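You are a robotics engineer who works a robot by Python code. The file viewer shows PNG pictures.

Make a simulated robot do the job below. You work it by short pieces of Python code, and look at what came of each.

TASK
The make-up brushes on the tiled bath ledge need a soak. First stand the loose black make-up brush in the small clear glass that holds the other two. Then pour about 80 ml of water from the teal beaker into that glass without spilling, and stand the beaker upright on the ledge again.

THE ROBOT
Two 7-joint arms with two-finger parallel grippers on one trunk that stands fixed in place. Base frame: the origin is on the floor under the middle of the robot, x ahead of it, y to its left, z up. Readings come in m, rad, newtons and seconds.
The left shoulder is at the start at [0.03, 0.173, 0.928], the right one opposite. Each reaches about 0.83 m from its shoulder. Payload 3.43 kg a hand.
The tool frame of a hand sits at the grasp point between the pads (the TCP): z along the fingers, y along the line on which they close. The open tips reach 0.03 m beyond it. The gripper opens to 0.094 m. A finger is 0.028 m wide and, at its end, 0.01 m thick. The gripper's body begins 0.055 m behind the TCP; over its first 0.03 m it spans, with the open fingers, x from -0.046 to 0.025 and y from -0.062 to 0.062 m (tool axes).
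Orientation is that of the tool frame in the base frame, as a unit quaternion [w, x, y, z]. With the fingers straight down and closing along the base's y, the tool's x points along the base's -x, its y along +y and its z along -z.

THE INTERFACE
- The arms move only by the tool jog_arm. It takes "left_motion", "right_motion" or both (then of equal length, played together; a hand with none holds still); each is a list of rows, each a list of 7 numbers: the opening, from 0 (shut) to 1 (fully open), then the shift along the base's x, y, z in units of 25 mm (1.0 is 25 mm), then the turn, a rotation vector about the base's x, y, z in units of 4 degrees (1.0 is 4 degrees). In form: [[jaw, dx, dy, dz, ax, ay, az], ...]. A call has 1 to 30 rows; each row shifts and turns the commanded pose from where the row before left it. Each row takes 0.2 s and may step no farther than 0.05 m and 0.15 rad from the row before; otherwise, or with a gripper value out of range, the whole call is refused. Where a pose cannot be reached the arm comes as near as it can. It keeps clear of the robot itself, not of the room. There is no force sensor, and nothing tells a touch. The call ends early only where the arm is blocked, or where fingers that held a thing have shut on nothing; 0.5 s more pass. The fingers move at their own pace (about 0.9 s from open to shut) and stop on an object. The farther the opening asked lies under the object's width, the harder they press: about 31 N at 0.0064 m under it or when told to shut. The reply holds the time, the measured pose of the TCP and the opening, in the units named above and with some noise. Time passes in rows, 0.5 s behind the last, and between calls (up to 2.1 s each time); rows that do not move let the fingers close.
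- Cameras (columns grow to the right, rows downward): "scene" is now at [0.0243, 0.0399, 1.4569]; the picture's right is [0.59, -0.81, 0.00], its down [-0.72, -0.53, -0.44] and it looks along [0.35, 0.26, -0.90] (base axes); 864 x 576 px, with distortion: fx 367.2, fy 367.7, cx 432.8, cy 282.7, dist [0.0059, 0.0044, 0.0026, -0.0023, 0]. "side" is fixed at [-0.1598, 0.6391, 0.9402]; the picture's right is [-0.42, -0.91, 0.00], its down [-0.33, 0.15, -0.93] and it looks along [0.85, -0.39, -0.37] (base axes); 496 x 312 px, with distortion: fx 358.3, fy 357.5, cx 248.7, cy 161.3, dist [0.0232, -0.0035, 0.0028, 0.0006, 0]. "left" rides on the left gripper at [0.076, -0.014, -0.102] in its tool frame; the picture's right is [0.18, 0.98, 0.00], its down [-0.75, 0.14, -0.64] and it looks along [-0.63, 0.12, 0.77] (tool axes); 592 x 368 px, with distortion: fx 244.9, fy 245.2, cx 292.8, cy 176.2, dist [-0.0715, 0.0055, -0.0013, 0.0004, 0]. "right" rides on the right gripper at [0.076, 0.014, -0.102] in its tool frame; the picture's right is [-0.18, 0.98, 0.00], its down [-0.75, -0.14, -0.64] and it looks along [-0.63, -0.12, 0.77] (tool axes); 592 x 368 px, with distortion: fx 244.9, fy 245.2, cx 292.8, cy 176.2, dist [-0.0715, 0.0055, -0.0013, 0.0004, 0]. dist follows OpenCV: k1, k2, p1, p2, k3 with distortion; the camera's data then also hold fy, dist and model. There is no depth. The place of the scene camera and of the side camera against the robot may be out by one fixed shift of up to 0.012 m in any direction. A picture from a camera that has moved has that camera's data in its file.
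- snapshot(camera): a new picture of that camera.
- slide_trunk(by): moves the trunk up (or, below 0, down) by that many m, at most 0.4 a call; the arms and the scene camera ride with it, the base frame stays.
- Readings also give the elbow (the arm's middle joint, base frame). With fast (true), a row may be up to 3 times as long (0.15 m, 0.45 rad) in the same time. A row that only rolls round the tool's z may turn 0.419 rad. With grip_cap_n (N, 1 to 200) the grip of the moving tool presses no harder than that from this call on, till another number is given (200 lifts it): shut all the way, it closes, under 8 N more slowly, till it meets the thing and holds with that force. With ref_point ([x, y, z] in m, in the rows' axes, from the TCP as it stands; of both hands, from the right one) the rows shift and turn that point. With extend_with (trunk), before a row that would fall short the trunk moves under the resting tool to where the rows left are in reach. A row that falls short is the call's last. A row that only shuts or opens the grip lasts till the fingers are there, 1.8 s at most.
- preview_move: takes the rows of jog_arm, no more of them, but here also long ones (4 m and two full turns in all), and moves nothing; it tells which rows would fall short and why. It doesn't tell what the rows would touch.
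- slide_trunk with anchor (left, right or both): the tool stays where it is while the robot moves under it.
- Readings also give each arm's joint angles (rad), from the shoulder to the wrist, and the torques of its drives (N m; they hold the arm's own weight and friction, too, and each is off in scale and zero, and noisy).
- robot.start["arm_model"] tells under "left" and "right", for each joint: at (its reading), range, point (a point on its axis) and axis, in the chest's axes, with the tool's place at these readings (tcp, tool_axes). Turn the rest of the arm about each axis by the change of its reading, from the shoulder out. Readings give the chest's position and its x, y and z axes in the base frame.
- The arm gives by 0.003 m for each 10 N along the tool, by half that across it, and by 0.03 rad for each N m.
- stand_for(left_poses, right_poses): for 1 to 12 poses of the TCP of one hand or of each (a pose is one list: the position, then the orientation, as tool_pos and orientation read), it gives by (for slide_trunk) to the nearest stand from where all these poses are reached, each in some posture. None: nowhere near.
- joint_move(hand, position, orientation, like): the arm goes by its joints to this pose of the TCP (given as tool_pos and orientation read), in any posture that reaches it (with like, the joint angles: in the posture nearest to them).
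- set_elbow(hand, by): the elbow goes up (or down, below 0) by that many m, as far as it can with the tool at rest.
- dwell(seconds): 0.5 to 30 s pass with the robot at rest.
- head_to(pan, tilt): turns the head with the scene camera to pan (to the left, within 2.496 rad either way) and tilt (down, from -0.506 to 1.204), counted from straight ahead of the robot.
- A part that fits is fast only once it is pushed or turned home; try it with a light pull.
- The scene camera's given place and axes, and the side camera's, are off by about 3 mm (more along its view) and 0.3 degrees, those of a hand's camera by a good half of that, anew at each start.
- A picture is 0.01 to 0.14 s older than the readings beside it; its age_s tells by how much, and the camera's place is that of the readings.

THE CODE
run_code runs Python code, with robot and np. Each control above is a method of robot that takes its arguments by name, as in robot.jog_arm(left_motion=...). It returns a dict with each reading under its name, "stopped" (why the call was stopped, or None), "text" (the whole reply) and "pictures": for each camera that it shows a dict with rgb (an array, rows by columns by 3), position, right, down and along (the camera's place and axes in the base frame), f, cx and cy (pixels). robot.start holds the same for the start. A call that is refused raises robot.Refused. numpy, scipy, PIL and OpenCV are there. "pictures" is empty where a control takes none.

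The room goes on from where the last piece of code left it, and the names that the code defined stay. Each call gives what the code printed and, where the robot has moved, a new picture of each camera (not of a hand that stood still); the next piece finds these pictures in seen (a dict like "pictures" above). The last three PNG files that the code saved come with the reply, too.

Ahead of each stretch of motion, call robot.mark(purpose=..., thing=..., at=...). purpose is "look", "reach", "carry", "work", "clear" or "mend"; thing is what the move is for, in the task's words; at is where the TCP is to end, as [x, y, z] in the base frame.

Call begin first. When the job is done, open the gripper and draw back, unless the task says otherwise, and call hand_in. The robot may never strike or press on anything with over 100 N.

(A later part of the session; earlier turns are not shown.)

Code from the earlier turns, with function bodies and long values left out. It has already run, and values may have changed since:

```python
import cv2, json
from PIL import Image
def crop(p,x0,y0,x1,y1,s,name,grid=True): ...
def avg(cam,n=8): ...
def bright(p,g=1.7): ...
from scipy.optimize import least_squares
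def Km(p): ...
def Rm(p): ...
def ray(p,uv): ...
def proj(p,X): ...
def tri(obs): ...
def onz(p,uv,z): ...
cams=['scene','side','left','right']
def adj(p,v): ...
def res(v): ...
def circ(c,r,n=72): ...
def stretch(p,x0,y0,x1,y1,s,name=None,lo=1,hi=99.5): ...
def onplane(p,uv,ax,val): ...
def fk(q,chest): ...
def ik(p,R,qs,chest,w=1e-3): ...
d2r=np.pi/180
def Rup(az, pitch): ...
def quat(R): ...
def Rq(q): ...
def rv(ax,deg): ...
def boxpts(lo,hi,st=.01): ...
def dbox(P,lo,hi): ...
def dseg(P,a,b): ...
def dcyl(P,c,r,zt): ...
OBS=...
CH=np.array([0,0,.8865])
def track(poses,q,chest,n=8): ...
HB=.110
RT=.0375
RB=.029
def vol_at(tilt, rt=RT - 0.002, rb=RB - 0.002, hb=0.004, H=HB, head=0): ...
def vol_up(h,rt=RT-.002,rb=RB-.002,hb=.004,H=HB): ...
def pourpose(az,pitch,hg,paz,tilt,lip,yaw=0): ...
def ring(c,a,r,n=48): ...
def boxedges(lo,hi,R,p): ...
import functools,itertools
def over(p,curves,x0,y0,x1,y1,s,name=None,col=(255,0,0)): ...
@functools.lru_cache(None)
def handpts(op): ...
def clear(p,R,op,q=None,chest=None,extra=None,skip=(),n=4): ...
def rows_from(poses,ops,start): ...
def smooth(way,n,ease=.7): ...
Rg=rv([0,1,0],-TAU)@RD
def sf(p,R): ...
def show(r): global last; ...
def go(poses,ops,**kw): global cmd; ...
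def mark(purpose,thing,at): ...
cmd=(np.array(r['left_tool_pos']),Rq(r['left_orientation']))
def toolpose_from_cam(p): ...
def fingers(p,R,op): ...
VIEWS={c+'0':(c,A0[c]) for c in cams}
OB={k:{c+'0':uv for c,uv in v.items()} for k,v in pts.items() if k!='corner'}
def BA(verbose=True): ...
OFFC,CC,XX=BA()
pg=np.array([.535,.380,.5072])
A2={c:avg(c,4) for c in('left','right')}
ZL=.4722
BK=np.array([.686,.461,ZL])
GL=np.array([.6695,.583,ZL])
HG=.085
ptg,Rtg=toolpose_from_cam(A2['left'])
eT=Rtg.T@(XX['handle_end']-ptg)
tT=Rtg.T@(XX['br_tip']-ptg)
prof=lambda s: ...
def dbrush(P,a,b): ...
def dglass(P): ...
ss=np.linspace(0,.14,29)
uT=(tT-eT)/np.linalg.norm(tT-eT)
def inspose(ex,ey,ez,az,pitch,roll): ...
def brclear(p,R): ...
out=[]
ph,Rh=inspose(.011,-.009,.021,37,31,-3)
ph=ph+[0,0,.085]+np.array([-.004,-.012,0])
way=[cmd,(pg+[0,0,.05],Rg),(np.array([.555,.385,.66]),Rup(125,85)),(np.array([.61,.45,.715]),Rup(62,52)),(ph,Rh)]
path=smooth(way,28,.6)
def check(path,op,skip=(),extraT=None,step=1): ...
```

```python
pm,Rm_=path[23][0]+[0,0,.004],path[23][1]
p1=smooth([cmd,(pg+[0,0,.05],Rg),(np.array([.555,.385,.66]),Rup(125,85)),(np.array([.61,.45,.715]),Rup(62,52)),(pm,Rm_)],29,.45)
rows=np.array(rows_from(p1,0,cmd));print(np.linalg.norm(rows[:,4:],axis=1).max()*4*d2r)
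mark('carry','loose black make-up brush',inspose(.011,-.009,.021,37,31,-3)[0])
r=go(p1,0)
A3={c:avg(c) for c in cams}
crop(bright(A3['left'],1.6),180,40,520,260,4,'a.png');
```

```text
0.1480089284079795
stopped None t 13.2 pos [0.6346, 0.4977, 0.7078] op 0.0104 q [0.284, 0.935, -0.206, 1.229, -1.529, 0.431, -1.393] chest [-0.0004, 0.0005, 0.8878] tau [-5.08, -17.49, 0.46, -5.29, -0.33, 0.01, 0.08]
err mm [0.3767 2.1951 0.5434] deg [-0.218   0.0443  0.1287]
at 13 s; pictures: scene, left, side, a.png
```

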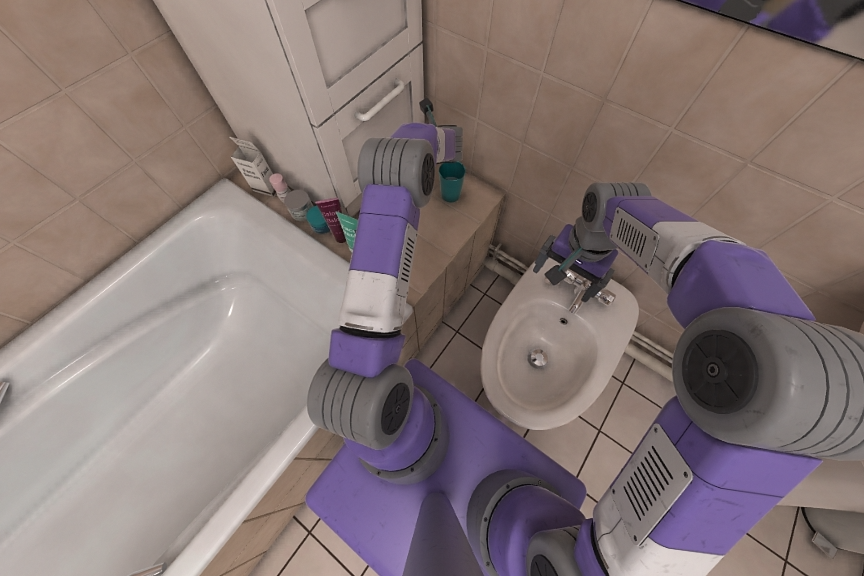

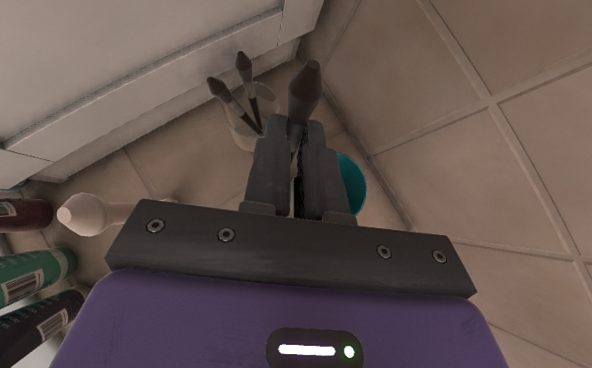

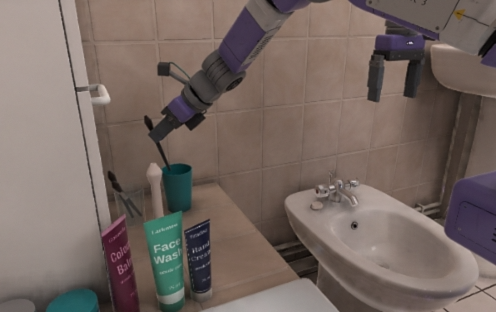

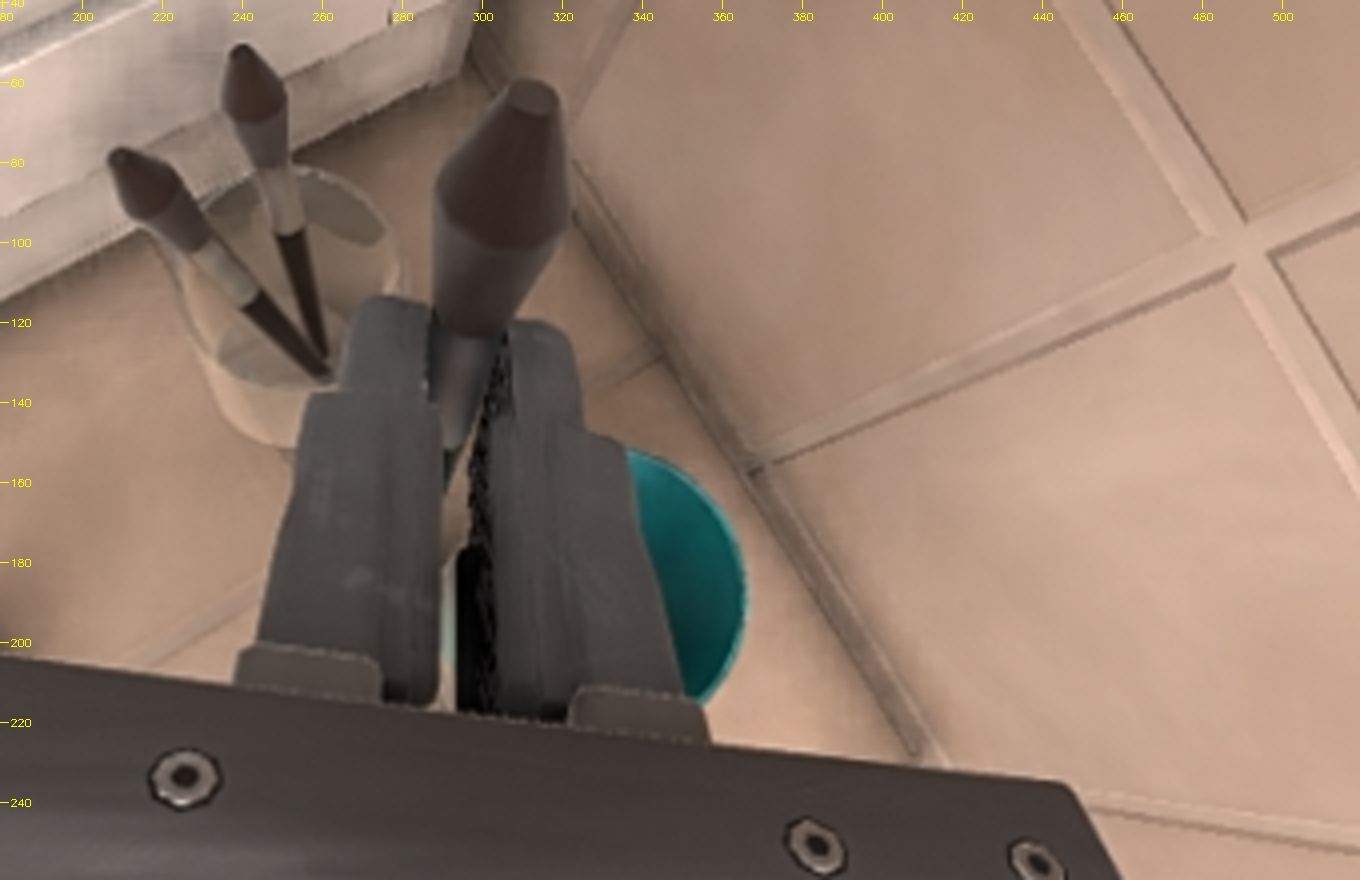

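```python
VIEWS['left3']=('left',A3['left']);VIEWS['left2']=('left',A2['left'])
OB['b1tip'].update(left3=(239.7,52.5));OB['b2tip'].update(left3=(209.7,78.5));OB['b2end'].update(left3=(261,132.5));OB['b1end'].update(left3=(259.6,129));OB['white_top'].update(left3=(64,214.5))
OB['b2ferr']=dict(left3=(242.3,114.5),left1=(454.5,240.6),side0=(127,198.7));OB['b2tip'].update(left2=(524.5,350.5))
OFFC,CC,XX=BA()
def cal(p,c='left'):
    Rc=Rm(p).T;return adj(p,np.r_[Rc@OFFC[c][:3],Rc@OFFC[c][3:]])
print('handle',[onplane(CC['scene1'],uv,1,.609) for uv in((362.5,118),(403,87))])
pt,Rt_=toolpose_from_cam(A3['left']);print(pt-cmd[0])
def gcur(G=None,rt=.0325,rb=.028,h=None):
    G=GL if G is None else G;return [circ(G+[0,0,h or HG],rt),circ(G,rb)]
cur=gcur()+[circ(BK+[0,0,HB],RT),circ(BK,RB),np.array([pt+Rt_@eT,pt+Rt_@tT])]
over(CC['left3'],cur,195,45,375,225,7,'a.png');over(CC['left1'],cur,390,165,510,300,7,'b.png')
a=over(cal(A3['side'],'side'),cur,100,100,220,230,6);b=over(cal(A3['right'],'right'),cur,472,100,592,230,6);Image.fromarray(np.hstack([a,b])).save('c.png')
```

```text
handle_end [0.6316 0.3813 0.4765] {}
ferr_lo [0.5573 0.3812 0.4779] {'side0': (0.2, 1.0)}
ferr_hi [0.5277 0.3804 0.4798] {}
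br_tip [0.492  0.3805 0.4807] {}
beak_top [0.687  0.4607 0.5831] {}
tile_x1 [0.6509 0.5179 0.472 ] {}
tile_x2 [0.4995 0.5191 0.4713] {}
b1tip [0.6711 0.6201 0.6131] {}
b2tip [0.6349 0.6167 0.6006] {}
b2end [0.6765 0.5632 0.477 ] {'left3': (5.5, 5.6)}
b1end [0.675  0.5805 0.4785] {}
white_top [0.5094 0.5433 0.6779] {}
b2ferr [0.6519 0.5901 0.5439] {'left3': (-1.3, -0.3)}
{'scene': array([-0.0021,  0.0009,  0.0004, -0.0001, -0.0004, -0.0005]), 'side': array([-0.0032,  0.0017, -0.0012, -0.001 , -0.0011,  0.0021]), 'left': array([-0.0003,  0.0001, -0.0009, -0.0012,  0.004 ,  0.0012]), 'right': array([-0.0005,  0.0005,  0.0009, -0.0017, -0.0006, -0.0003])}
handle [array([0.514 , 0.609 , 0.8082]), array([0.6672, 0.609 , 0.7993])]
[-0.0001  0.0015 -0.0002]
at 13 s; pictures: a.png, b.png, c.png
```

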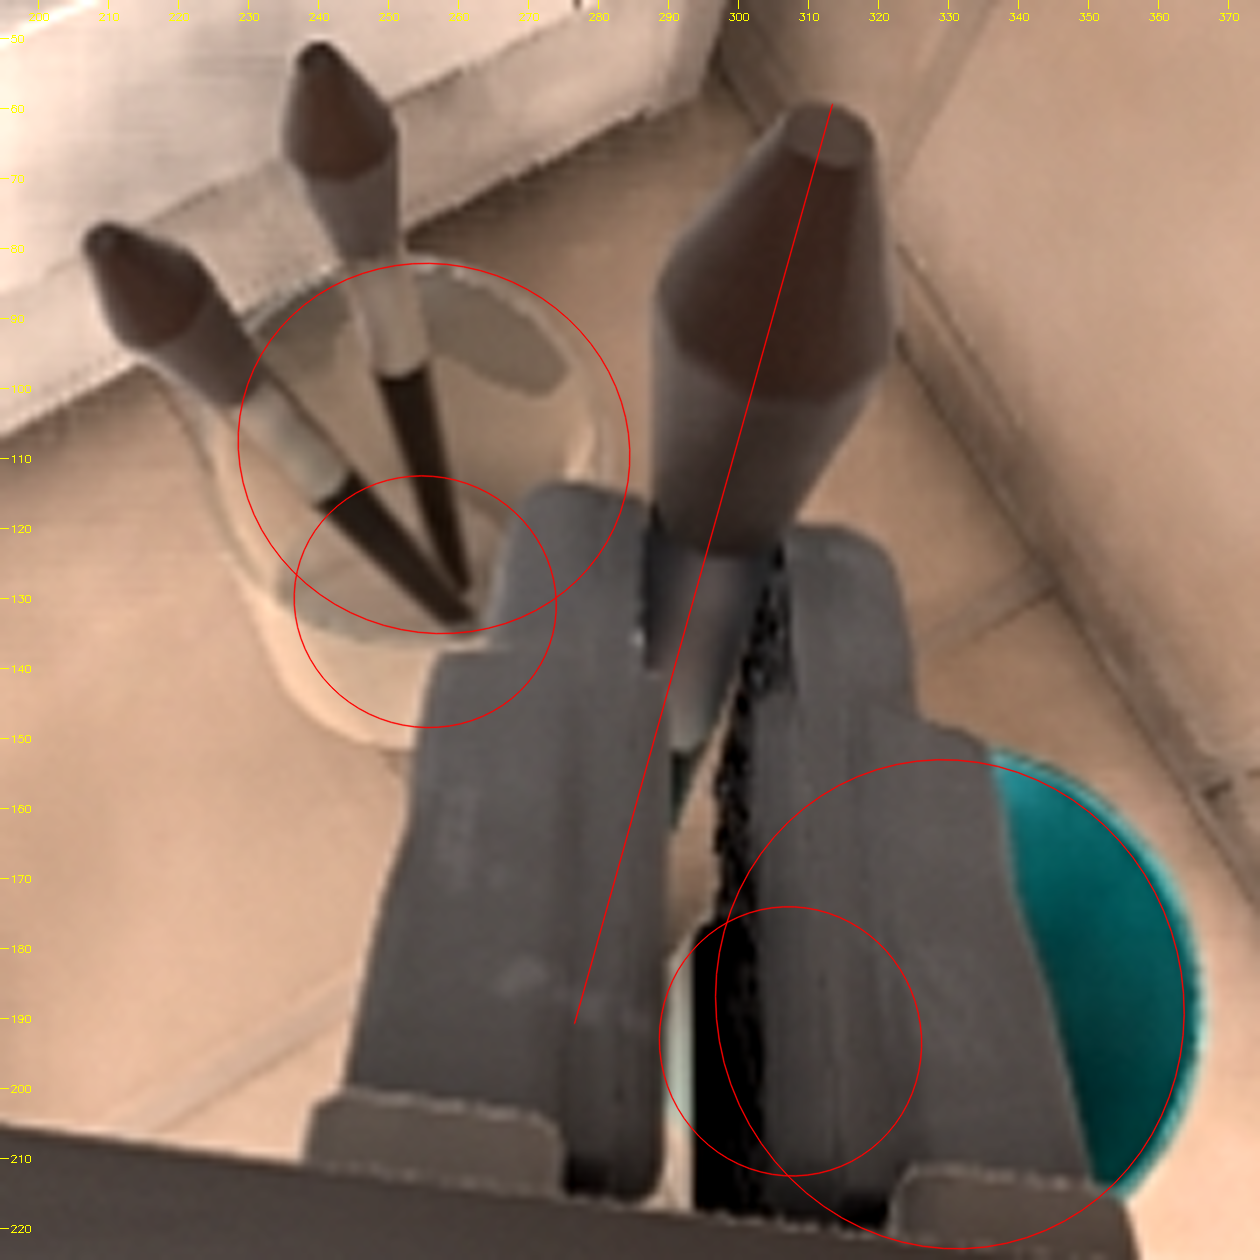

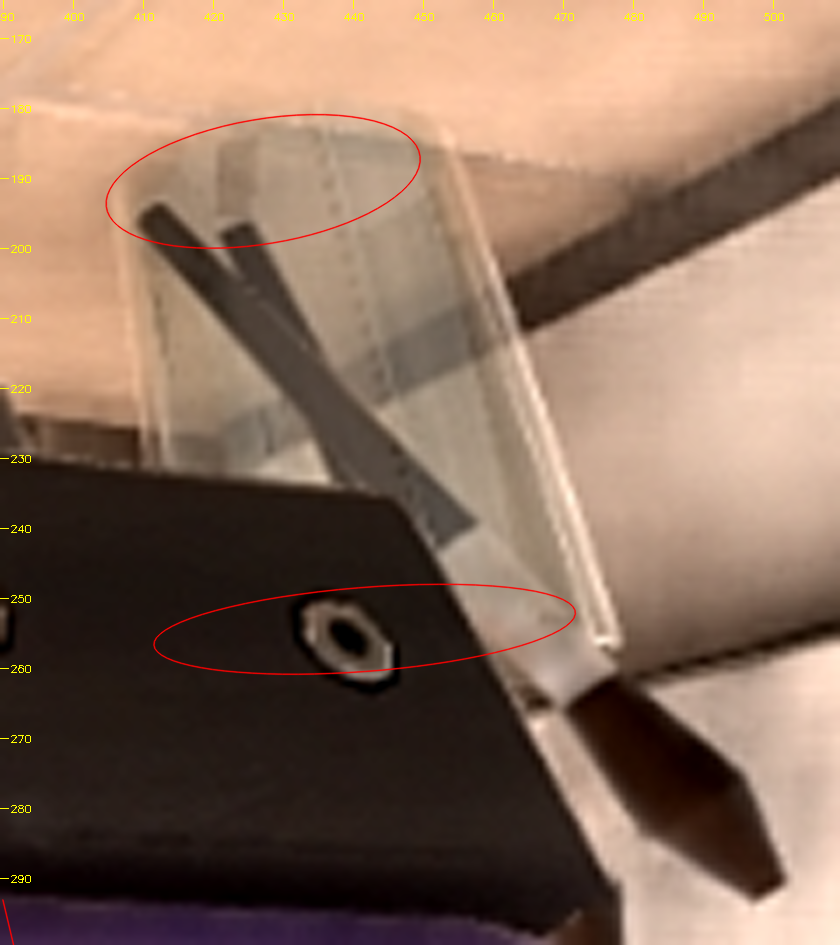

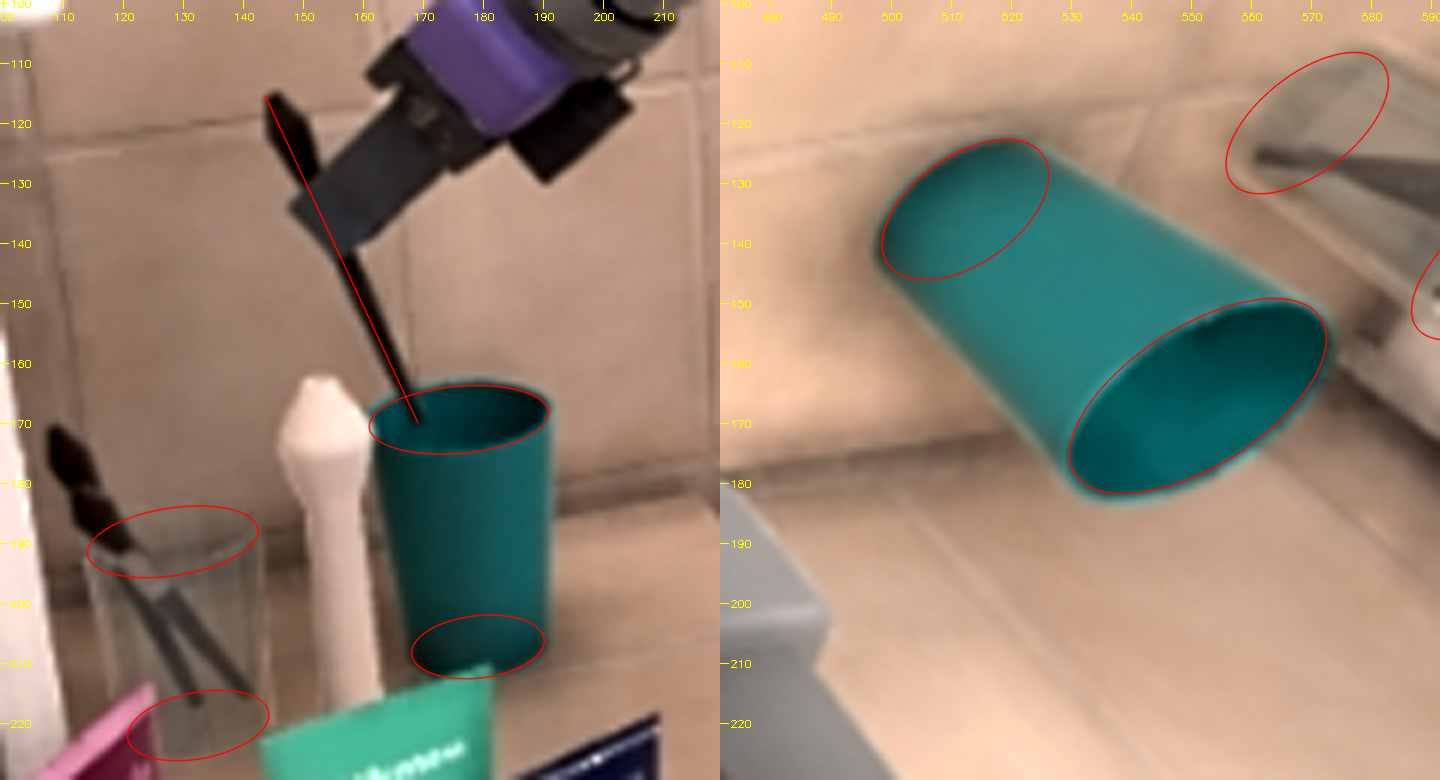

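```python
del OB['b2end']['left3'];OFFC,CC,XX=BA(False)
def dcurve(p,cu,uv):
    Q=proj(p,cu).astype(np.float32);return cv2.pointPolygonTest(cv2.convexHull(Q),(float(uv[0]),float(uv[1])),True)
def fitcone(obs,x0,zl):
    def f(v):
        T=circ([v[0],v[1],zl+v[2]],v[3],180);B=circ([v[0],v[1],zl],v[4],180)
        return [dcurve(p,{'t':T,'b':B,'s':np.vstack([T,B])}[k],uv) for p,k,uvs in obs for uv in uvs]
    s=least_squares(f,x0,diff_step=1e-3,x_scale=.001);print(s.x,s.fun.round(1));return s.x
gobs=[(CC['left3'],'t',[(252,80.7),(280.5,107),(223.6,108),(250,137.3),(270,87.5),(229.5,126),(236,85)]),(CC['left3'],'b',[(250,151.5),(235.5,143)]),
(CC['left1'],'t',[(478.5,256.5)]),(CC['left1'],'s',[(406,192),(409.3,229),(454,183),(466.3,219),(477.6,253),(430,179.5)]),(CC['side0'],'s',[(113.3,193),(143.3,190),(117.5,212),(144.7,218)]),(CC['right0'],'s',[(545,120.5),(576,143.5),(570,99.5),(590,110)]),
(CC['scene0'],'t',[(415.5,162.2),(415.5,178)]),(CC['scene0'],'s',[(405,173),(425.3,172),(425.3,186),(407.5,188)])]
gv=fitcone(gobs,[.667,.585,.085,.033,.029],ZL)
print({k:XX[k] for k in('b1end','b1tip','b2end','b2tip','white_top','beak_top')})
print('handle',[onplane(CC['scene1'],uv,1,.609) for uv in((362.5,118),(403,87))])
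print('cab front bottom edge',[onplane(CC['left3'],uv,2,.555) for uv in((52,162),(270,50))])
```

```text
[0.6639 0.5827 0.0908 0.0335 0.0296] [-0.4  1.6  0.6 -0.5  0.4 -0.2 -0.3 -0.1 -0.3 -0.5  0.1 -1.1 -0.2 -0.4 -0.2  1.  -0.5 -0.2 -0.2  0.3 -0.4 -0.3  0.8  1.9 -0.1  0.3  0.1  0.2 -0.3  0.3]
{'b1end': array([0.6749, 0.5801, 0.4787]), 'b1tip': array([0.6707, 0.6197, 0.6136]), 'b2end': array([0.6753, 0.5608, 0.4782]), 'b2tip': array([0.6349, 0.6163, 0.6007]), 'white_top': array([0.5098, 0.5432, 0.6779]), 'beak_top': array([0.6867, 0.4599, 0.5834])}
handle [array([0.5143, 0.609 , 0.8078]), array([0.6677, 0.609 , 0.7988])]
cab front bottom edge [array([0.4491, 0.642 , 0.555 ]), array([0.7234, 0.641 , 0.555 ])]
at 13 s; pictures: none, as the robot has not moved
```

```python
GL=np.array([gv[0],gv[1],ZL]);HG=.090
def dglass(P):
    r=np.linalg.norm(P[:,:2]-GL[:2],axis=1);Q=np.stack([r,0*r,P[:,2]-ZL],1);return dseg(Q,[.028,0,0],[.032,0,HG])-.0015
OBS['glass']=dglass;OBS['handle']=lambda P:dseg(P,[.512,.609,.804],[.668,.609,.804])-.01
OBS['cab']=lambda P:dbox(P,[.40,.637,.55],[.8,1.2,2])
over(CC['left3'],gcur(GL,gv[3],gv[4]),205,65,295,160,11,'a.png')
out=[]
for ex,ey,az,pitch,roll in itertools.product([-.016,-.012,-.008,-.004,0,.008,.014,.018],[-.016,-.012,-.008,-.004,0,.005],[38,45],[24,28,32,36],[-3,0,5]):
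    if np.hypot(ex,ey)>.021: continue
    p,R=inspose(ex,ey,.026,az,pitch,roll);b=brclear(p,R)
    if min(b.values())<.0015: continue
    c=clear(p,R,.018,n=3);out.append((min(min(c.values()),2*min(b.values())),(ex,ey,az,pitch,roll),(R@uT).round(2),{k:b[k] for k in('b1','b2','glass')},c))
for o in sorted(out,key=lambda o:-o[0])[:22]:print(o)
```

```text
(0.009, (-0.016, -0.012, 45, 28, 0), array([0.08, 0.08, 0.99]), {'b1': 0.0229, 'b2': 0.0048, 'glass': 0.0046}, {'glass': 0.009, 'b2': 0.009, 'white': 0.012})
(0.009, (-0.012, -0.016, 45, 28, 0), array([0.08, 0.08, 0.99]), {'b1': 0.0226, 'b2': 0.0057, 'glass': 0.0046}, {'glass': 0.009, 'b2': 0.014, 'white': 0.018})
(0.0088, (-0.008, -0.016, 45, 24, -3), array([-0.01,  0.07,  1.  ]), {'b1': 0.0196, 'b2': 0.0044, 'glass': 0.0068}, {'glass': 0.009, 'white': 0.013, 'b2': 0.014})
(0.0086, (-0.012, -0.012, 45, 24, 0), array([0.03, 0.03, 1.  ]), {'b1': 0.0203, 'b2': 0.0043, 'glass': 0.0077}, {'glass': 0.009, 'b2': 0.014, 'white': 0.015})
(0.008, (-0.016, -0.012, 45, 24, 0), array([0.03, 0.03, 1.  ]), {'b1': 0.0237, 'b2': 0.007, 'glass': 0.0046}, {'glass': 0.008, 'white': 0.012, 'b2': 0.013})
(0.008, (-0.016, -0.008, 45, 24, 0), array([0.03, 0.03, 1.  ]), {'b1': 0.022, 'b2': 0.0041, 'glass': 0.0068}, {'glass': 0.008, 'white': 0.009, 'b2': 0.01})
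(0.008, (-0.012, -0.016, 45, 24, 0), array([0.03, 0.03, 1.  ]), {'b1': 0.0226, 'b2': 0.0072, 'glass': 0.0046}, {'glass': 0.008, 'white': 0.018, 'b2': 0.018})
(0.008, (-0.012, -0.016, 45, 28, -3), array([0.04, 0.12, 0.99]), {'b1': 0.0226, 'b2': 0.0055, 'glass': 0.0046}, {'glass': 0.008, 'b2': 0.01, 'white': 0.011})
(0.008, (-0.012, -0.016, 45, 32, 0), array([0.13, 0.13, 0.98]), {'b1': 0.0207, 'b2': 0.004, 'glass': 0.0046}, {'glass': 0.01, 'b2': 0.01, 'b1': 0.017})
(0.008, (-0.008, -0.016, 45, 24, 0), array([0.03, 0.03, 1.  ]), {'b1': 0.0196, 'b2': 0.0044, 'glass': 0.0068}, {'glass': 0.008, 'b2': 0.018, 'white': 0.021})
(0.008, (0.018, -0.008, 38, 24, 0), array([0.03, 0.03, 1.  ]), {'b1': 0.0065, 'b2': 0.0074, 'glass': 0.0046}, {'glass': 0.008, 'beaker': 0.011, 'b1': 0.012})
(0.0076, (0.014, -0.008, 38, 24, 0), array([0.03, 0.03, 1.  ]), {'b1': 0.0047, 'b2': 0.0038, 'glass': 0.0084}, {'glass': 0.008, 'b1': 0.011, 'beaker': 0.014})
(0.0076, (0.014, -0.008, 38, 28, 0), array([0.09, 0.07, 0.99]), {'b1': 0.0047, 'b2': 0.0038, 'glass': 0.0057}, {'glass': 0.008, 'b1': 0.009, 'beaker': 0.013})
(0.0072, (0.018, -0.004, 38, 24, 0), array([0.03, 0.03, 1.  ]), {'b1': 0.0036, 'b2': 0.0093, 'glass': 0.0054}, {'glass': 0.008, 'b1': 0.008, 'beaker': 0.012})
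(0.007, (-0.016, -0.012, 38, 32, 5), array([0.2 , 0.04, 0.98]), {'b1': 0.021, 'b2': 0.0036, 'glass': 0.0046}, {'glass': 0.007, 'white': 0.008, 'b2': 0.011})
(0.007, (-0.016, -0.012, 45, 28, 5), array([0.14, 0.02, 0.99]), {'b1': 0.0228, 'b2': 0.0052, 'glass': 0.0046}, {'glass': 0.007, 'b2': 0.015, 'beaker': 0.02})
(0.007, (-0.016, -0.008, 45, 24, 5), array([ 0.09, -0.03,  1.  ]), {'b1': 0.0217, 'b2': 0.0042, 'glass': 0.0068}, {'glass': 0.007, 'b2': 0.016, 'white': 0.017})
(0.007, (-0.012, -0.016, 45, 24, -3), array([-0.01,  0.07,  1.  ]), {'b1': 0.0226, 'b2': 0.0071, 'glass': 0.0046}, {'glass': 0.007, 'white': 0.01, 'b2': 0.014})
(0.007, (-0.012, -0.012, 45, 24, -3), array([-0.01,  0.07,  1.  ]), {'b1': 0.0203, 'b2': 0.0042, 'glass': 0.0077}, {'white': 0.007, 'glass': 0.007, 'b2': 0.01})
(0.007, (0.014, -0.008, 38, 24, -3), array([0.  , 0.07, 1.  ]), {'b1': 0.0047, 'b2': 0.0038, 'glass': 0.0085}, {'b1': 0.007, 'glass': 0.009, 'white': 0.011})
(0.007, (0.014, -0.008, 45, 24, -3), array([-0.01,  0.07,  1.  ]), {'b1': 0.0047, 'b2': 0.0038, 'glass': 0.0085}, {'beaker': 0.007, 'glass': 0.009, 'b1': 0.009})
(0.007, (0.018, -0.008, 38, 24, -3), array([0.  , 0.07, 1.  ]), {'b1': 0.0065, 'b2': 0.0074, 'glass': 0.0049}, {'b1': 0.007, 'glass': 0.009, 'white': 0.015})
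at 13 s; pictures: a.png
```

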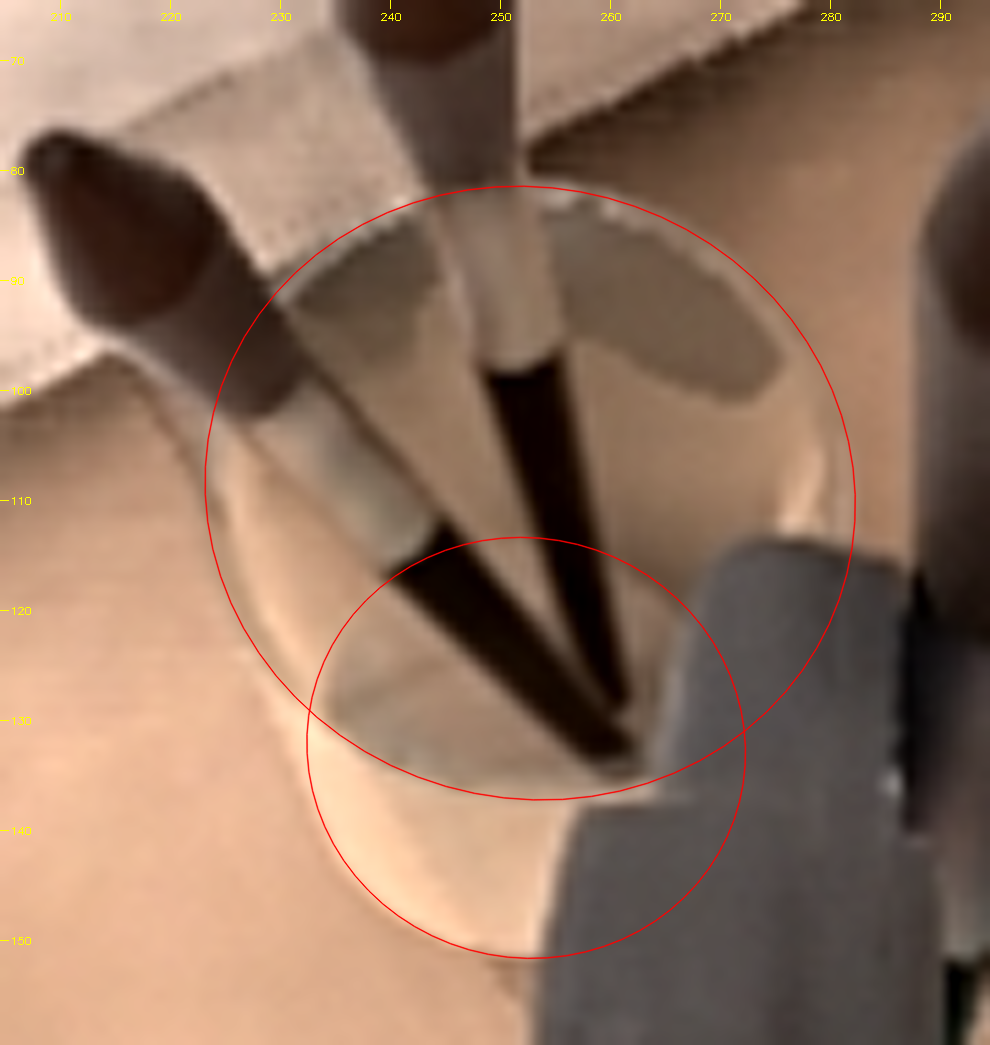

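```python
OBS['white']=lambda P:dseg(P,[.5095,.5435,.475],[.5095,.5435,.661])-.017
ql=np.array(last['left_joint angles']);CH=np.array(last['chest position'])
for a in[(-.010,-.015,.024,47,26,-3),(-.010,-.015,.024,50,26,-3),(-.010,-.015,.024,53,27,-3),(-.010,-.015,.024,51,28,-3),(-.010,-.015,.024,55,28,-3)]:
    p,R=inspose(*a);q,e=ik(p,R,ql,CH);print(a,(R@uT).round(2),{k:v for k,v in brclear(p,R).items() if v<.02},clear(p,R,.02,q,CH,n=6),q.round(2))
pi_,Ri=inspose(-.010,-.015,.024,52,27,-3)
ph=pi_+[0,-.004,.082]
p2=smooth([cmd,(ph+[-.008,-.02,.014],Ri),(ph,Ri)],8)
check(p2,.01,extraT=eT+ss[:,None]*uT)
```

```text
(-0.01, -0.015, 0.024, 47, 26, -3) [0.02 0.09 1.  ] {'b2': 0.0041, 'glass': 0.0065} {'glass': 0.006, 'b2': 0.01, 'white': 0.015, 'beaker': 0.023, 'b1': 0.026, 'cab': 0.043} [ 0.56  1.27 -0.01  1.02 -2.58  0.58 -0.61]
(-0.01, -0.015, 0.024, 50, 26, -3) [0.01 0.09 1.  ] {'b2': 0.0042, 'glass': 0.0065} {'glass': 0.006, 'b2': 0.01, 'beaker': 0.018, 'white': 0.02, 'b1': 0.027, 'cab': 0.044} [ 0.51  1.28 -0.09  0.99 -2.45  0.59 -0.61]
(-0.01, -0.015, 0.024, 53, 27, -3) [0.02 0.11 0.99] {'b2': 0.0038, 'glass': 0.0065} {'glass': 0.006, 'b2': 0.009, 'beaker': 0.012, 'white': 0.025, 'b1': 0.026, 'cab': 0.043} [ 0.46  1.31 -0.18  0.94 -2.28  0.56 -0.66]
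(-0.01, -0.015, 0.024, 51, 28, -3) [0.03 0.12 0.99] {'b2': 0.0033, 'glass': 0.0065} {'glass': 0.006, 'b2': 0.008, 'beaker': 0.015, 'white': 0.022, 'b1': 0.024, 'cab': 0.041} [ 0.49  1.29 -0.12  0.95 -2.33  0.54 -0.68]
(-0.01, -0.015, 0.024, 55, 28, -3) [0.02 0.12 0.99] {'b2': 0.0034, 'glass': 0.0065} {'glass': 0.006, 'beaker': 0.008, 'b2': 0.008, 'b1': 0.025, 'white': 0.029, 'cab': 0.042} [ 0.42  1.32 -0.24  0.9  -2.13  0.53 -0.72]
max step 0.011378637675219965 0.0715845468553402
0 [0.633 0.498 0.707] [ 0.26  0.94 -0.25  1.26 -1.67  0.43 -1.22] 0.0 {'beaker': 0.034, 'white': 0.074, 'glass': 0.075}
1 [0.632 0.503 0.706] [ 0.26  0.94 -0.25  1.3  -1.89  0.46 -1.  ] 0.0 {'beaker': 0.035, 'glass': 0.066, 'white': 0.067}
2 [0.631 0.51  0.703] [ 0.28  0.96 -0.24  1.31 -2.07  0.52 -0.82] 0.0 {'beaker': 0.039, 'glass': 0.055, 'white': 0.059}
3 [0.63  0.519 0.698] [ 0.3   0.98 -0.23  1.31 -2.19  0.57 -0.71] 0.0 {'glass': 0.043, 'beaker': 0.045, 'white': 0.049}
4 [0.63  0.529 0.693] [ 0.32  1.01 -0.22  1.29 -2.25  0.59 -0.66] 0.0 {'glass': 0.033, 'white': 0.04, 'beaker': 0.053}
5 [0.631 0.538 0.688] [ 0.34  1.03 -0.23  1.25 -2.25  0.57 -0.66] 0.0 {'glass': 0.025, 'white': 0.034, 'b2': 0.05}
6 [0.635 0.547 0.681] [ 0.36  1.06 -0.23  1.19 -2.24  0.55 -0.67] 0.0 {'glass': 0.019, 'white': 0.031, 'b2': 0.04}
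7 [0.638 0.552 0.677] [ 0.37  1.08 -0.23  1.15 -2.23  0.53 -0.69] 0.0 {'glass': 0.018, 'white': 0.03, 'b2': 0.034}
at 13 s; pictures: none, as the robot has not moved
```

```python
BIAS=np.array([0,.0015,0])
pi_,Ri=inspose(-.010,-.015,.025,51.5,27,-3);pi_=pi_-BIAS
ph=pi_+[0,-.002,.076]
mark('carry','loose black make-up brush',pi_)
r=go(smooth([cmd,(ph+[-.004,-.02,.018],Ri),(ph,Ri)],8),0)
A4={c:avg(c) for c in cams}
pt,Rt_=toolpose_from_cam(A4['left']);print(pt-cmd[0],pt+Rt_@eT-GL)
cur=gcur(GL,.033,.0295)+[np.array([pt+Rt_@eT,pt+Rt_@tT]),np.array([XX['b1end'],XX['b1tip']]),np.array([XX['b2end'],XX['b2tip']])]
over(cal(A4['left']),cur,200,90,360,240,7,'a.png')
a=over(cal(A4['side'],'side'),cur,90,90,230,230,6,'c.png')
```

```text
stopped None t 15.2 pos [0.6389, 0.5521, 0.6728] op 0.0104 q [0.335, 1.105, -0.314, 1.14, -2.225, 0.489, -0.628] chest [-0.0005, 0.0004, 0.8878] tau [-5.03, -18.04, -0.36, -5.31, -0.19, 0.94, -0.06]
err mm [ 0.8496 -0.5288  0.3123] deg [-0.1473  0.0097  0.2789]
[ 0.0013 -0.0003  0.0016] [-0.0084 -0.0192  0.1026]
at 15 s; pictures: scene, left, side, a.png, c.png
```

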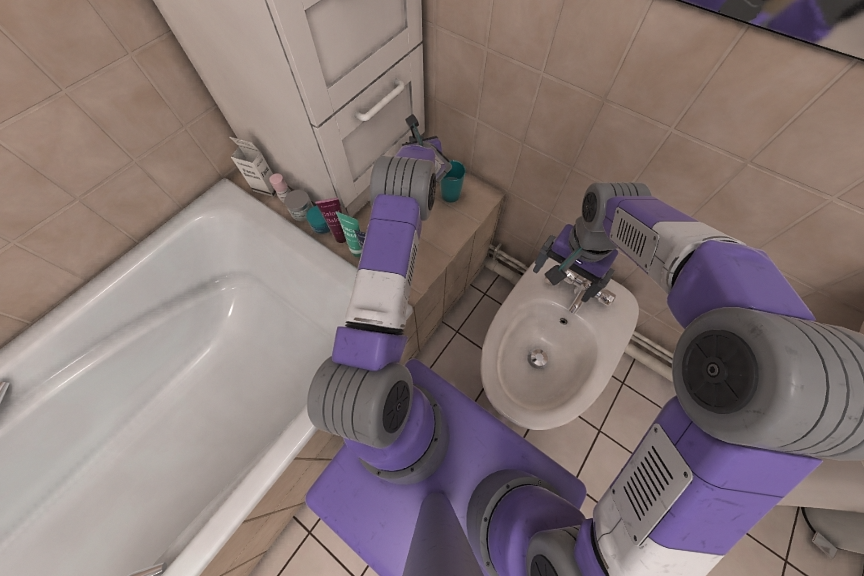

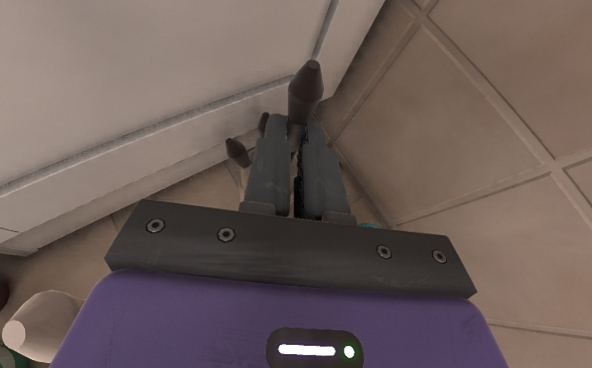

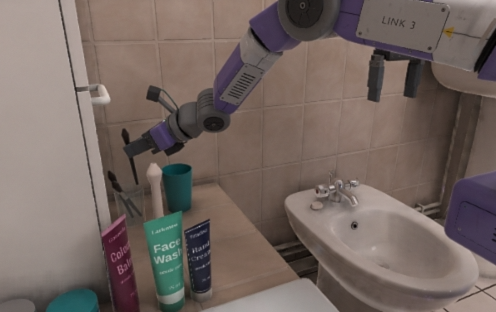

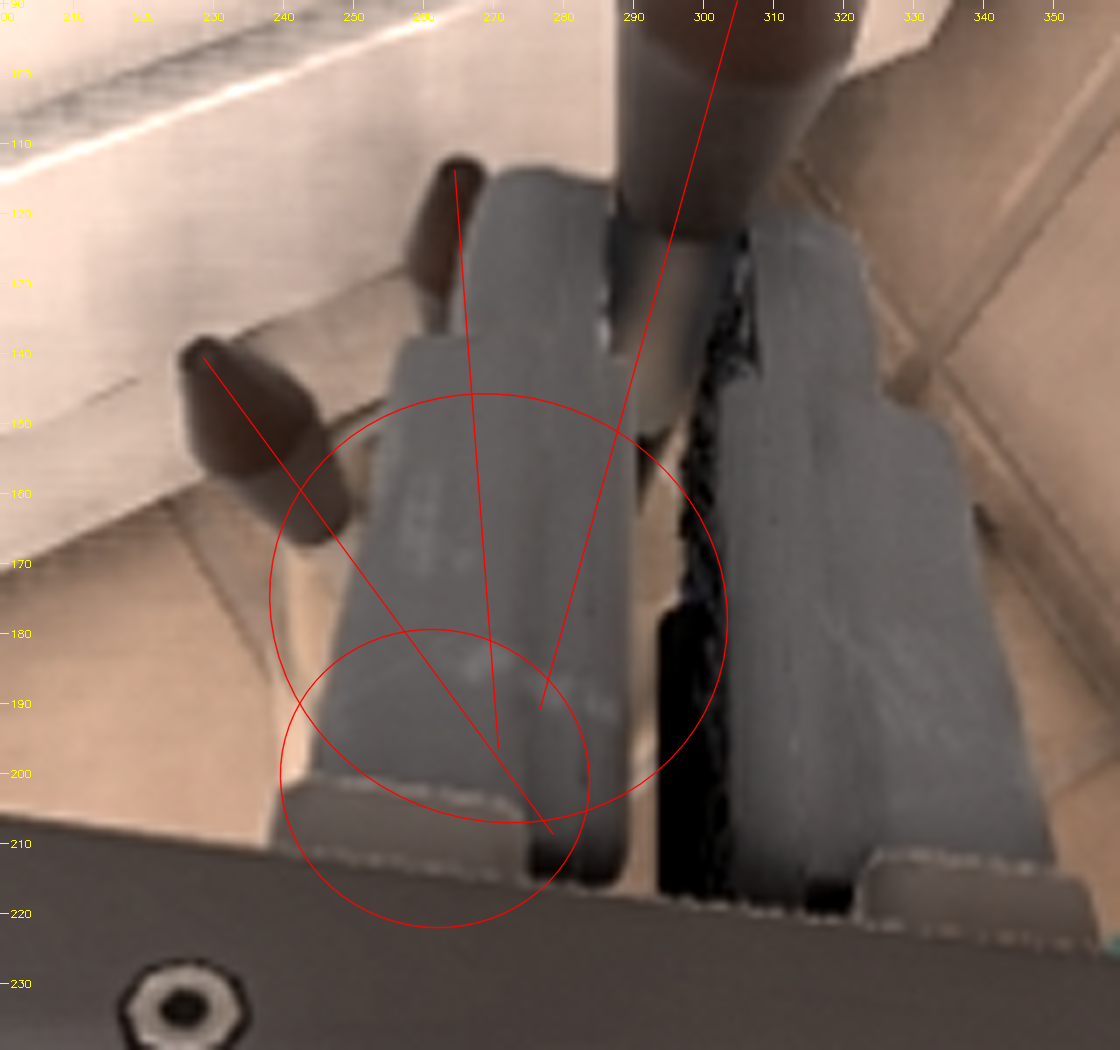

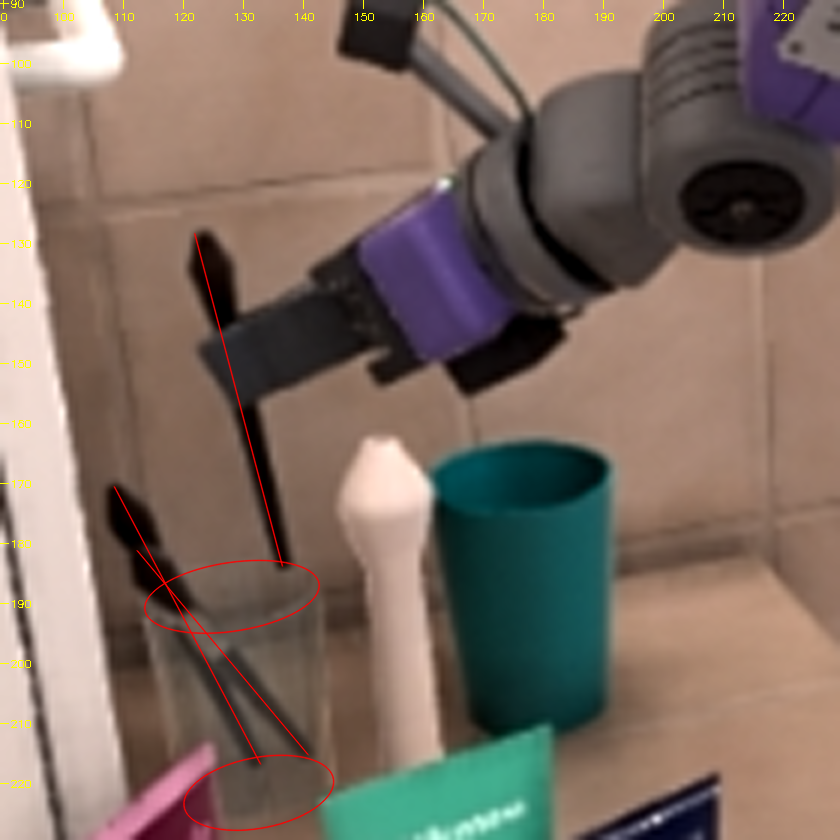

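```python
pi_=cmd[0]+[-.0012,.0037,-.078]
mark('carry','loose black make-up brush',pi_)
r=go(smooth([cmd,(pi_,Ri)],8),0)
A5={c:avg(c) for c in cams}
pt,Rt_=toolpose_from_cam(A5['left']);print(pt-cmd[0],pt+Rt_@eT-GL)
cur=gcur(GL,.033,.0295)+[np.array([pt+Rt_@eT,pt+Rt_@tT]),np.array([XX['b1end'],XX['b1tip']]),np.array([XX['b2end'],XX['b2tip']])]
over(cal(A5['left']),cur,190,40,370,220,6,'a.png')
a=over(cal(A5['side'],'side'),cur,90,110,230,240,6,'c.png')
print(clear(pt,Rt_,.02,np.array(last['left_joint angles']),CH,n=6))
```

```text
stopped None t 17.2 pos [0.6375, 0.5565, 0.5946] op 0.0104 q [0.412, 1.311, -0.3, 0.956, -2.293, 0.499, -0.548] chest [-0.0005, 0.0004, 0.8878] tau [-5.32, -18.57, -0.13, -5.02, -0.27, 1.1, 0.0]
err mm [0.6496 0.1712 0.1123] deg [-0.1473  0.0097  0.2789]
[-0.001   0.0009  0.0003] [-0.0121 -0.0142  0.0233]
{'glass': 0.004, 'b2': 0.007, 'beaker': 0.017, 'white': 0.02, 'b1': 0.026, 'cab': 0.041}
at 17 s; pictures: scene, left, side, a.png, c.png
```

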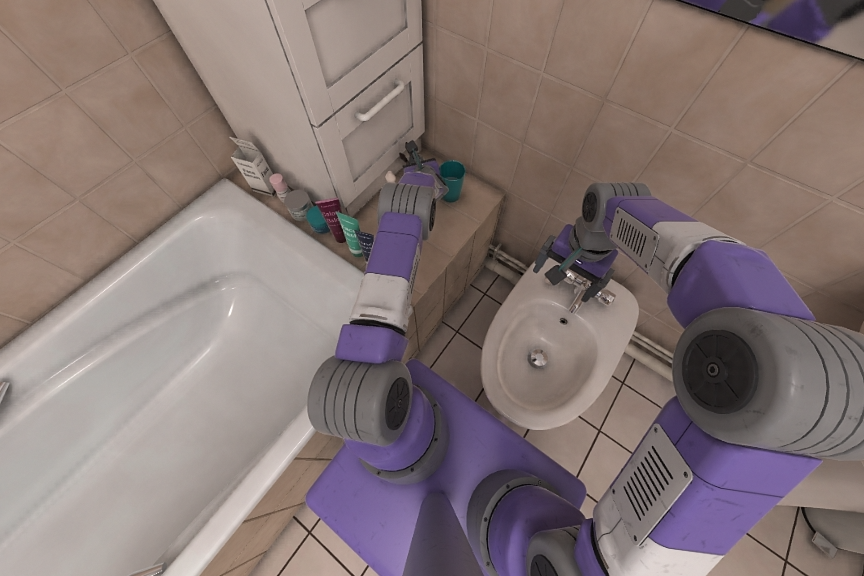

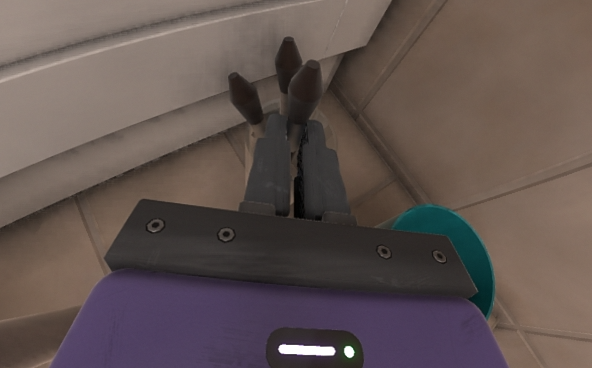

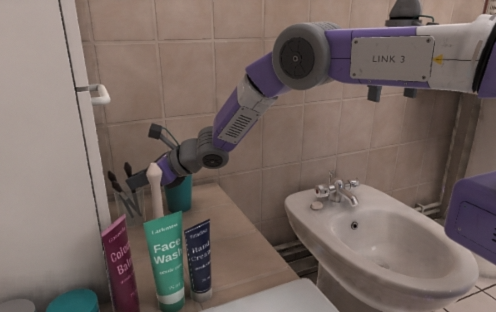

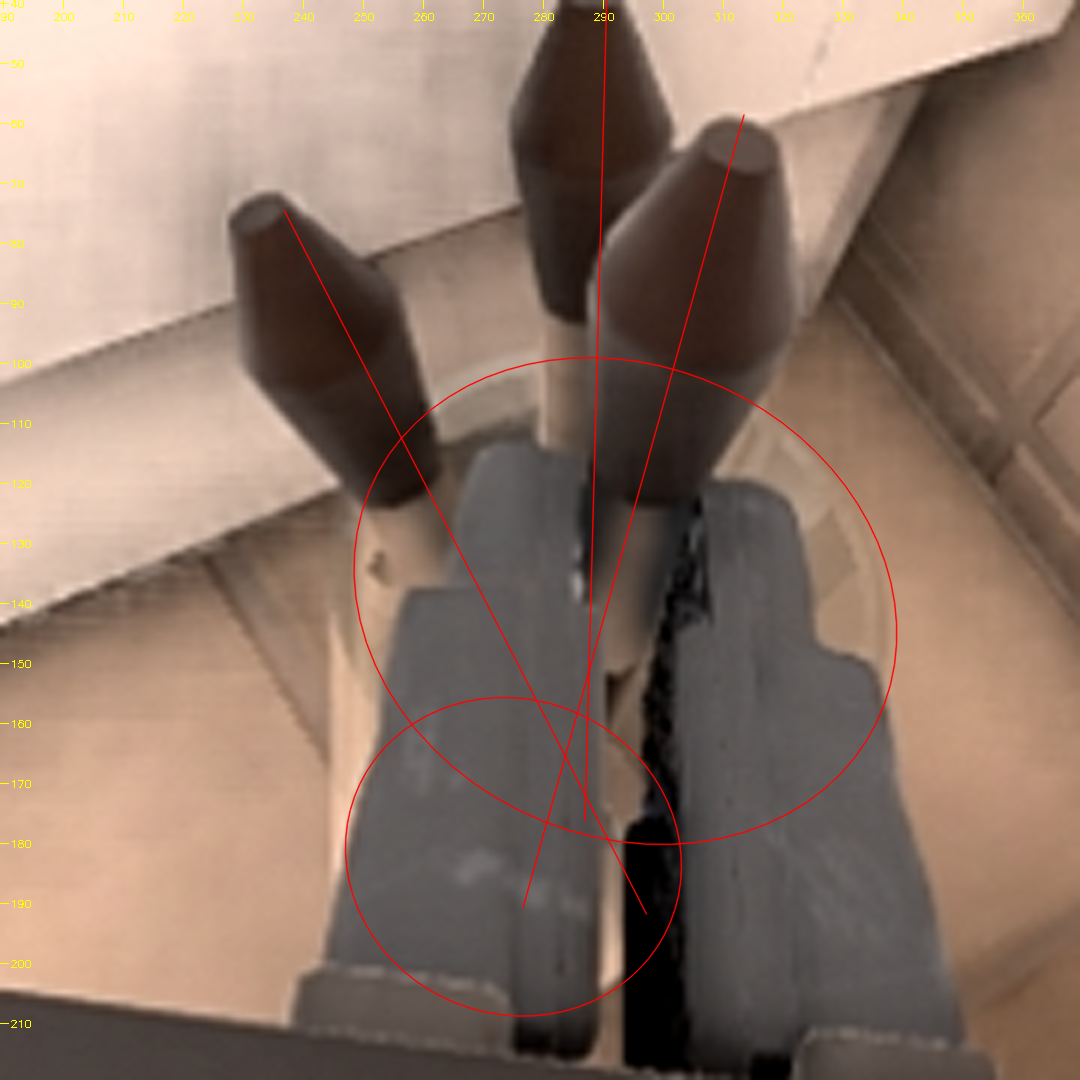

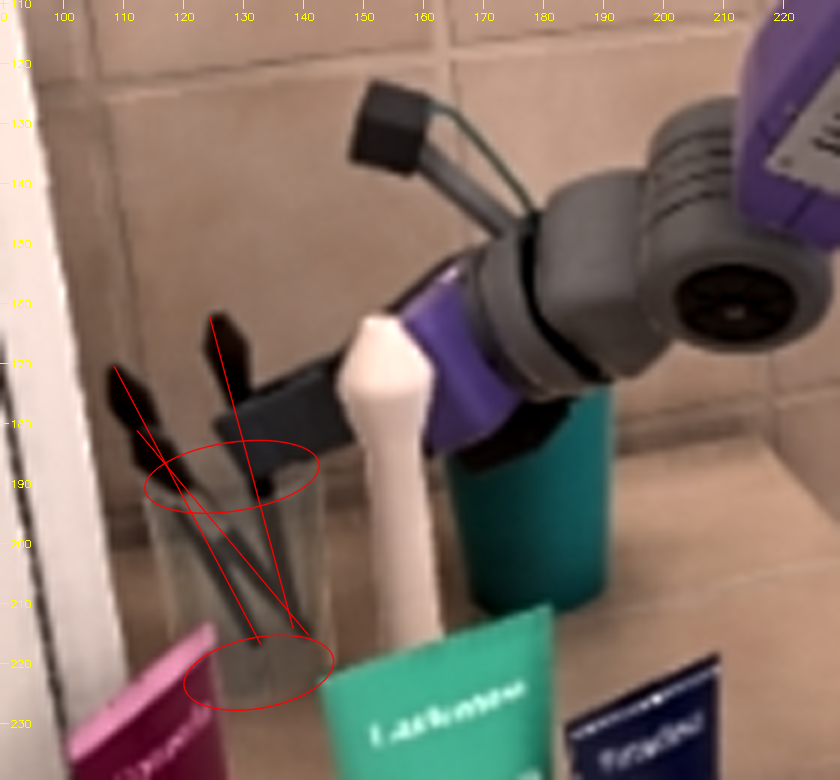

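```python
pA=np.array([.597,.497,.645]);RA=Rup(45,30)
p3=[cmd]+smooth([cmd,(cmd[0]-Ri[:,2]*.03+[0,0,.002],Ri),(pA,RA)],8)
ops=[.21]*5+[.25,.35,.5,.6]
check(p3,ops)
mark('clear','loose black make-up brush',pA)
r=go(p3,ops)
A6={c:avg(c) for c in cams}
stretch(A6['left'],200,30,400,200,6,'a.png');stretch(A6['side'],90,110,230,240,6,'c.png');
```

```text
max step 0.014553418073305914 0.039050128399961366
0 [0.637 0.556 0.594] [ 0.41  1.31 -0.3   0.97 -2.31  0.51 -0.54] 0.0 {'glass': 0.004, 'b2': 0.008, 'beaker': 0.016}
1 [0.633 0.552 0.597] [ 0.4   1.29 -0.3   1.01 -2.33  0.53 -0.51] 0.0 {'glass': 0.007, 'b2': 0.013, 'beaker': 0.019}
2 [0.627 0.546 0.602] [ 0.39  1.25 -0.29  1.09 -2.37  0.56 -0.47] 0.0 {'glass': 0.012, 'white': 0.021, 'b2': 0.022}
3 [0.62  0.537 0.609] [ 0.37  1.2  -0.28  1.18 -2.4   0.6  -0.44] 0.0 {'white': 0.021, 'glass': 0.023, 'beaker': 0.035}
4 [0.614 0.527 0.617] [ 0.35  1.16 -0.28  1.26 -2.43  0.63 -0.42] 0.0 {'white': 0.022, 'glass': 0.036, 'beaker': 0.04}
5 [0.607 0.517 0.626] [ 0.34  1.11 -0.27  1.35 -2.46  0.64 -0.41] 0.0 {'white': 0.023, 'beaker': 0.041, 'glass': 0.05}
6 [0.602 0.508 0.634] [ 0.33  1.06 -0.27  1.41 -2.5   0.64 -0.4 ] 0.0 {'white': 0.026, 'beaker': 0.039, 'glass': 0.063}
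7 [0.599 0.501 0.641] [ 0.32  1.03 -0.27  1.46 -2.53  0.63 -0.41] 0.0 {'white': 0.03, 'beaker': 0.038, 'glass': 0.073}
8 [0.597 0.497 0.645] [ 0.31  1.01 -0.27  1.49 -2.54  0.63 -0.41] 0.0 {'white': 0.033, 'beaker': 0.039, 'glass': 0.079}
stopped None t 19.8 pos [0.5987, 0.4985, 0.6461] op 0.0565 q [0.309, 1.011, -0.279, 1.48, -2.543, 0.614, -0.407] chest [-0.0005, 0.0004, 0.8878] tau [-5.02, -16.74, 0.02, -3.82, -0.09, 1.0, -0.06]
err mm [1.7 1.5 1.1] deg [ 0.0261  0.06   -0.183 ]
at 20 s; pictures: scene, left, side, a.png, c.png
```

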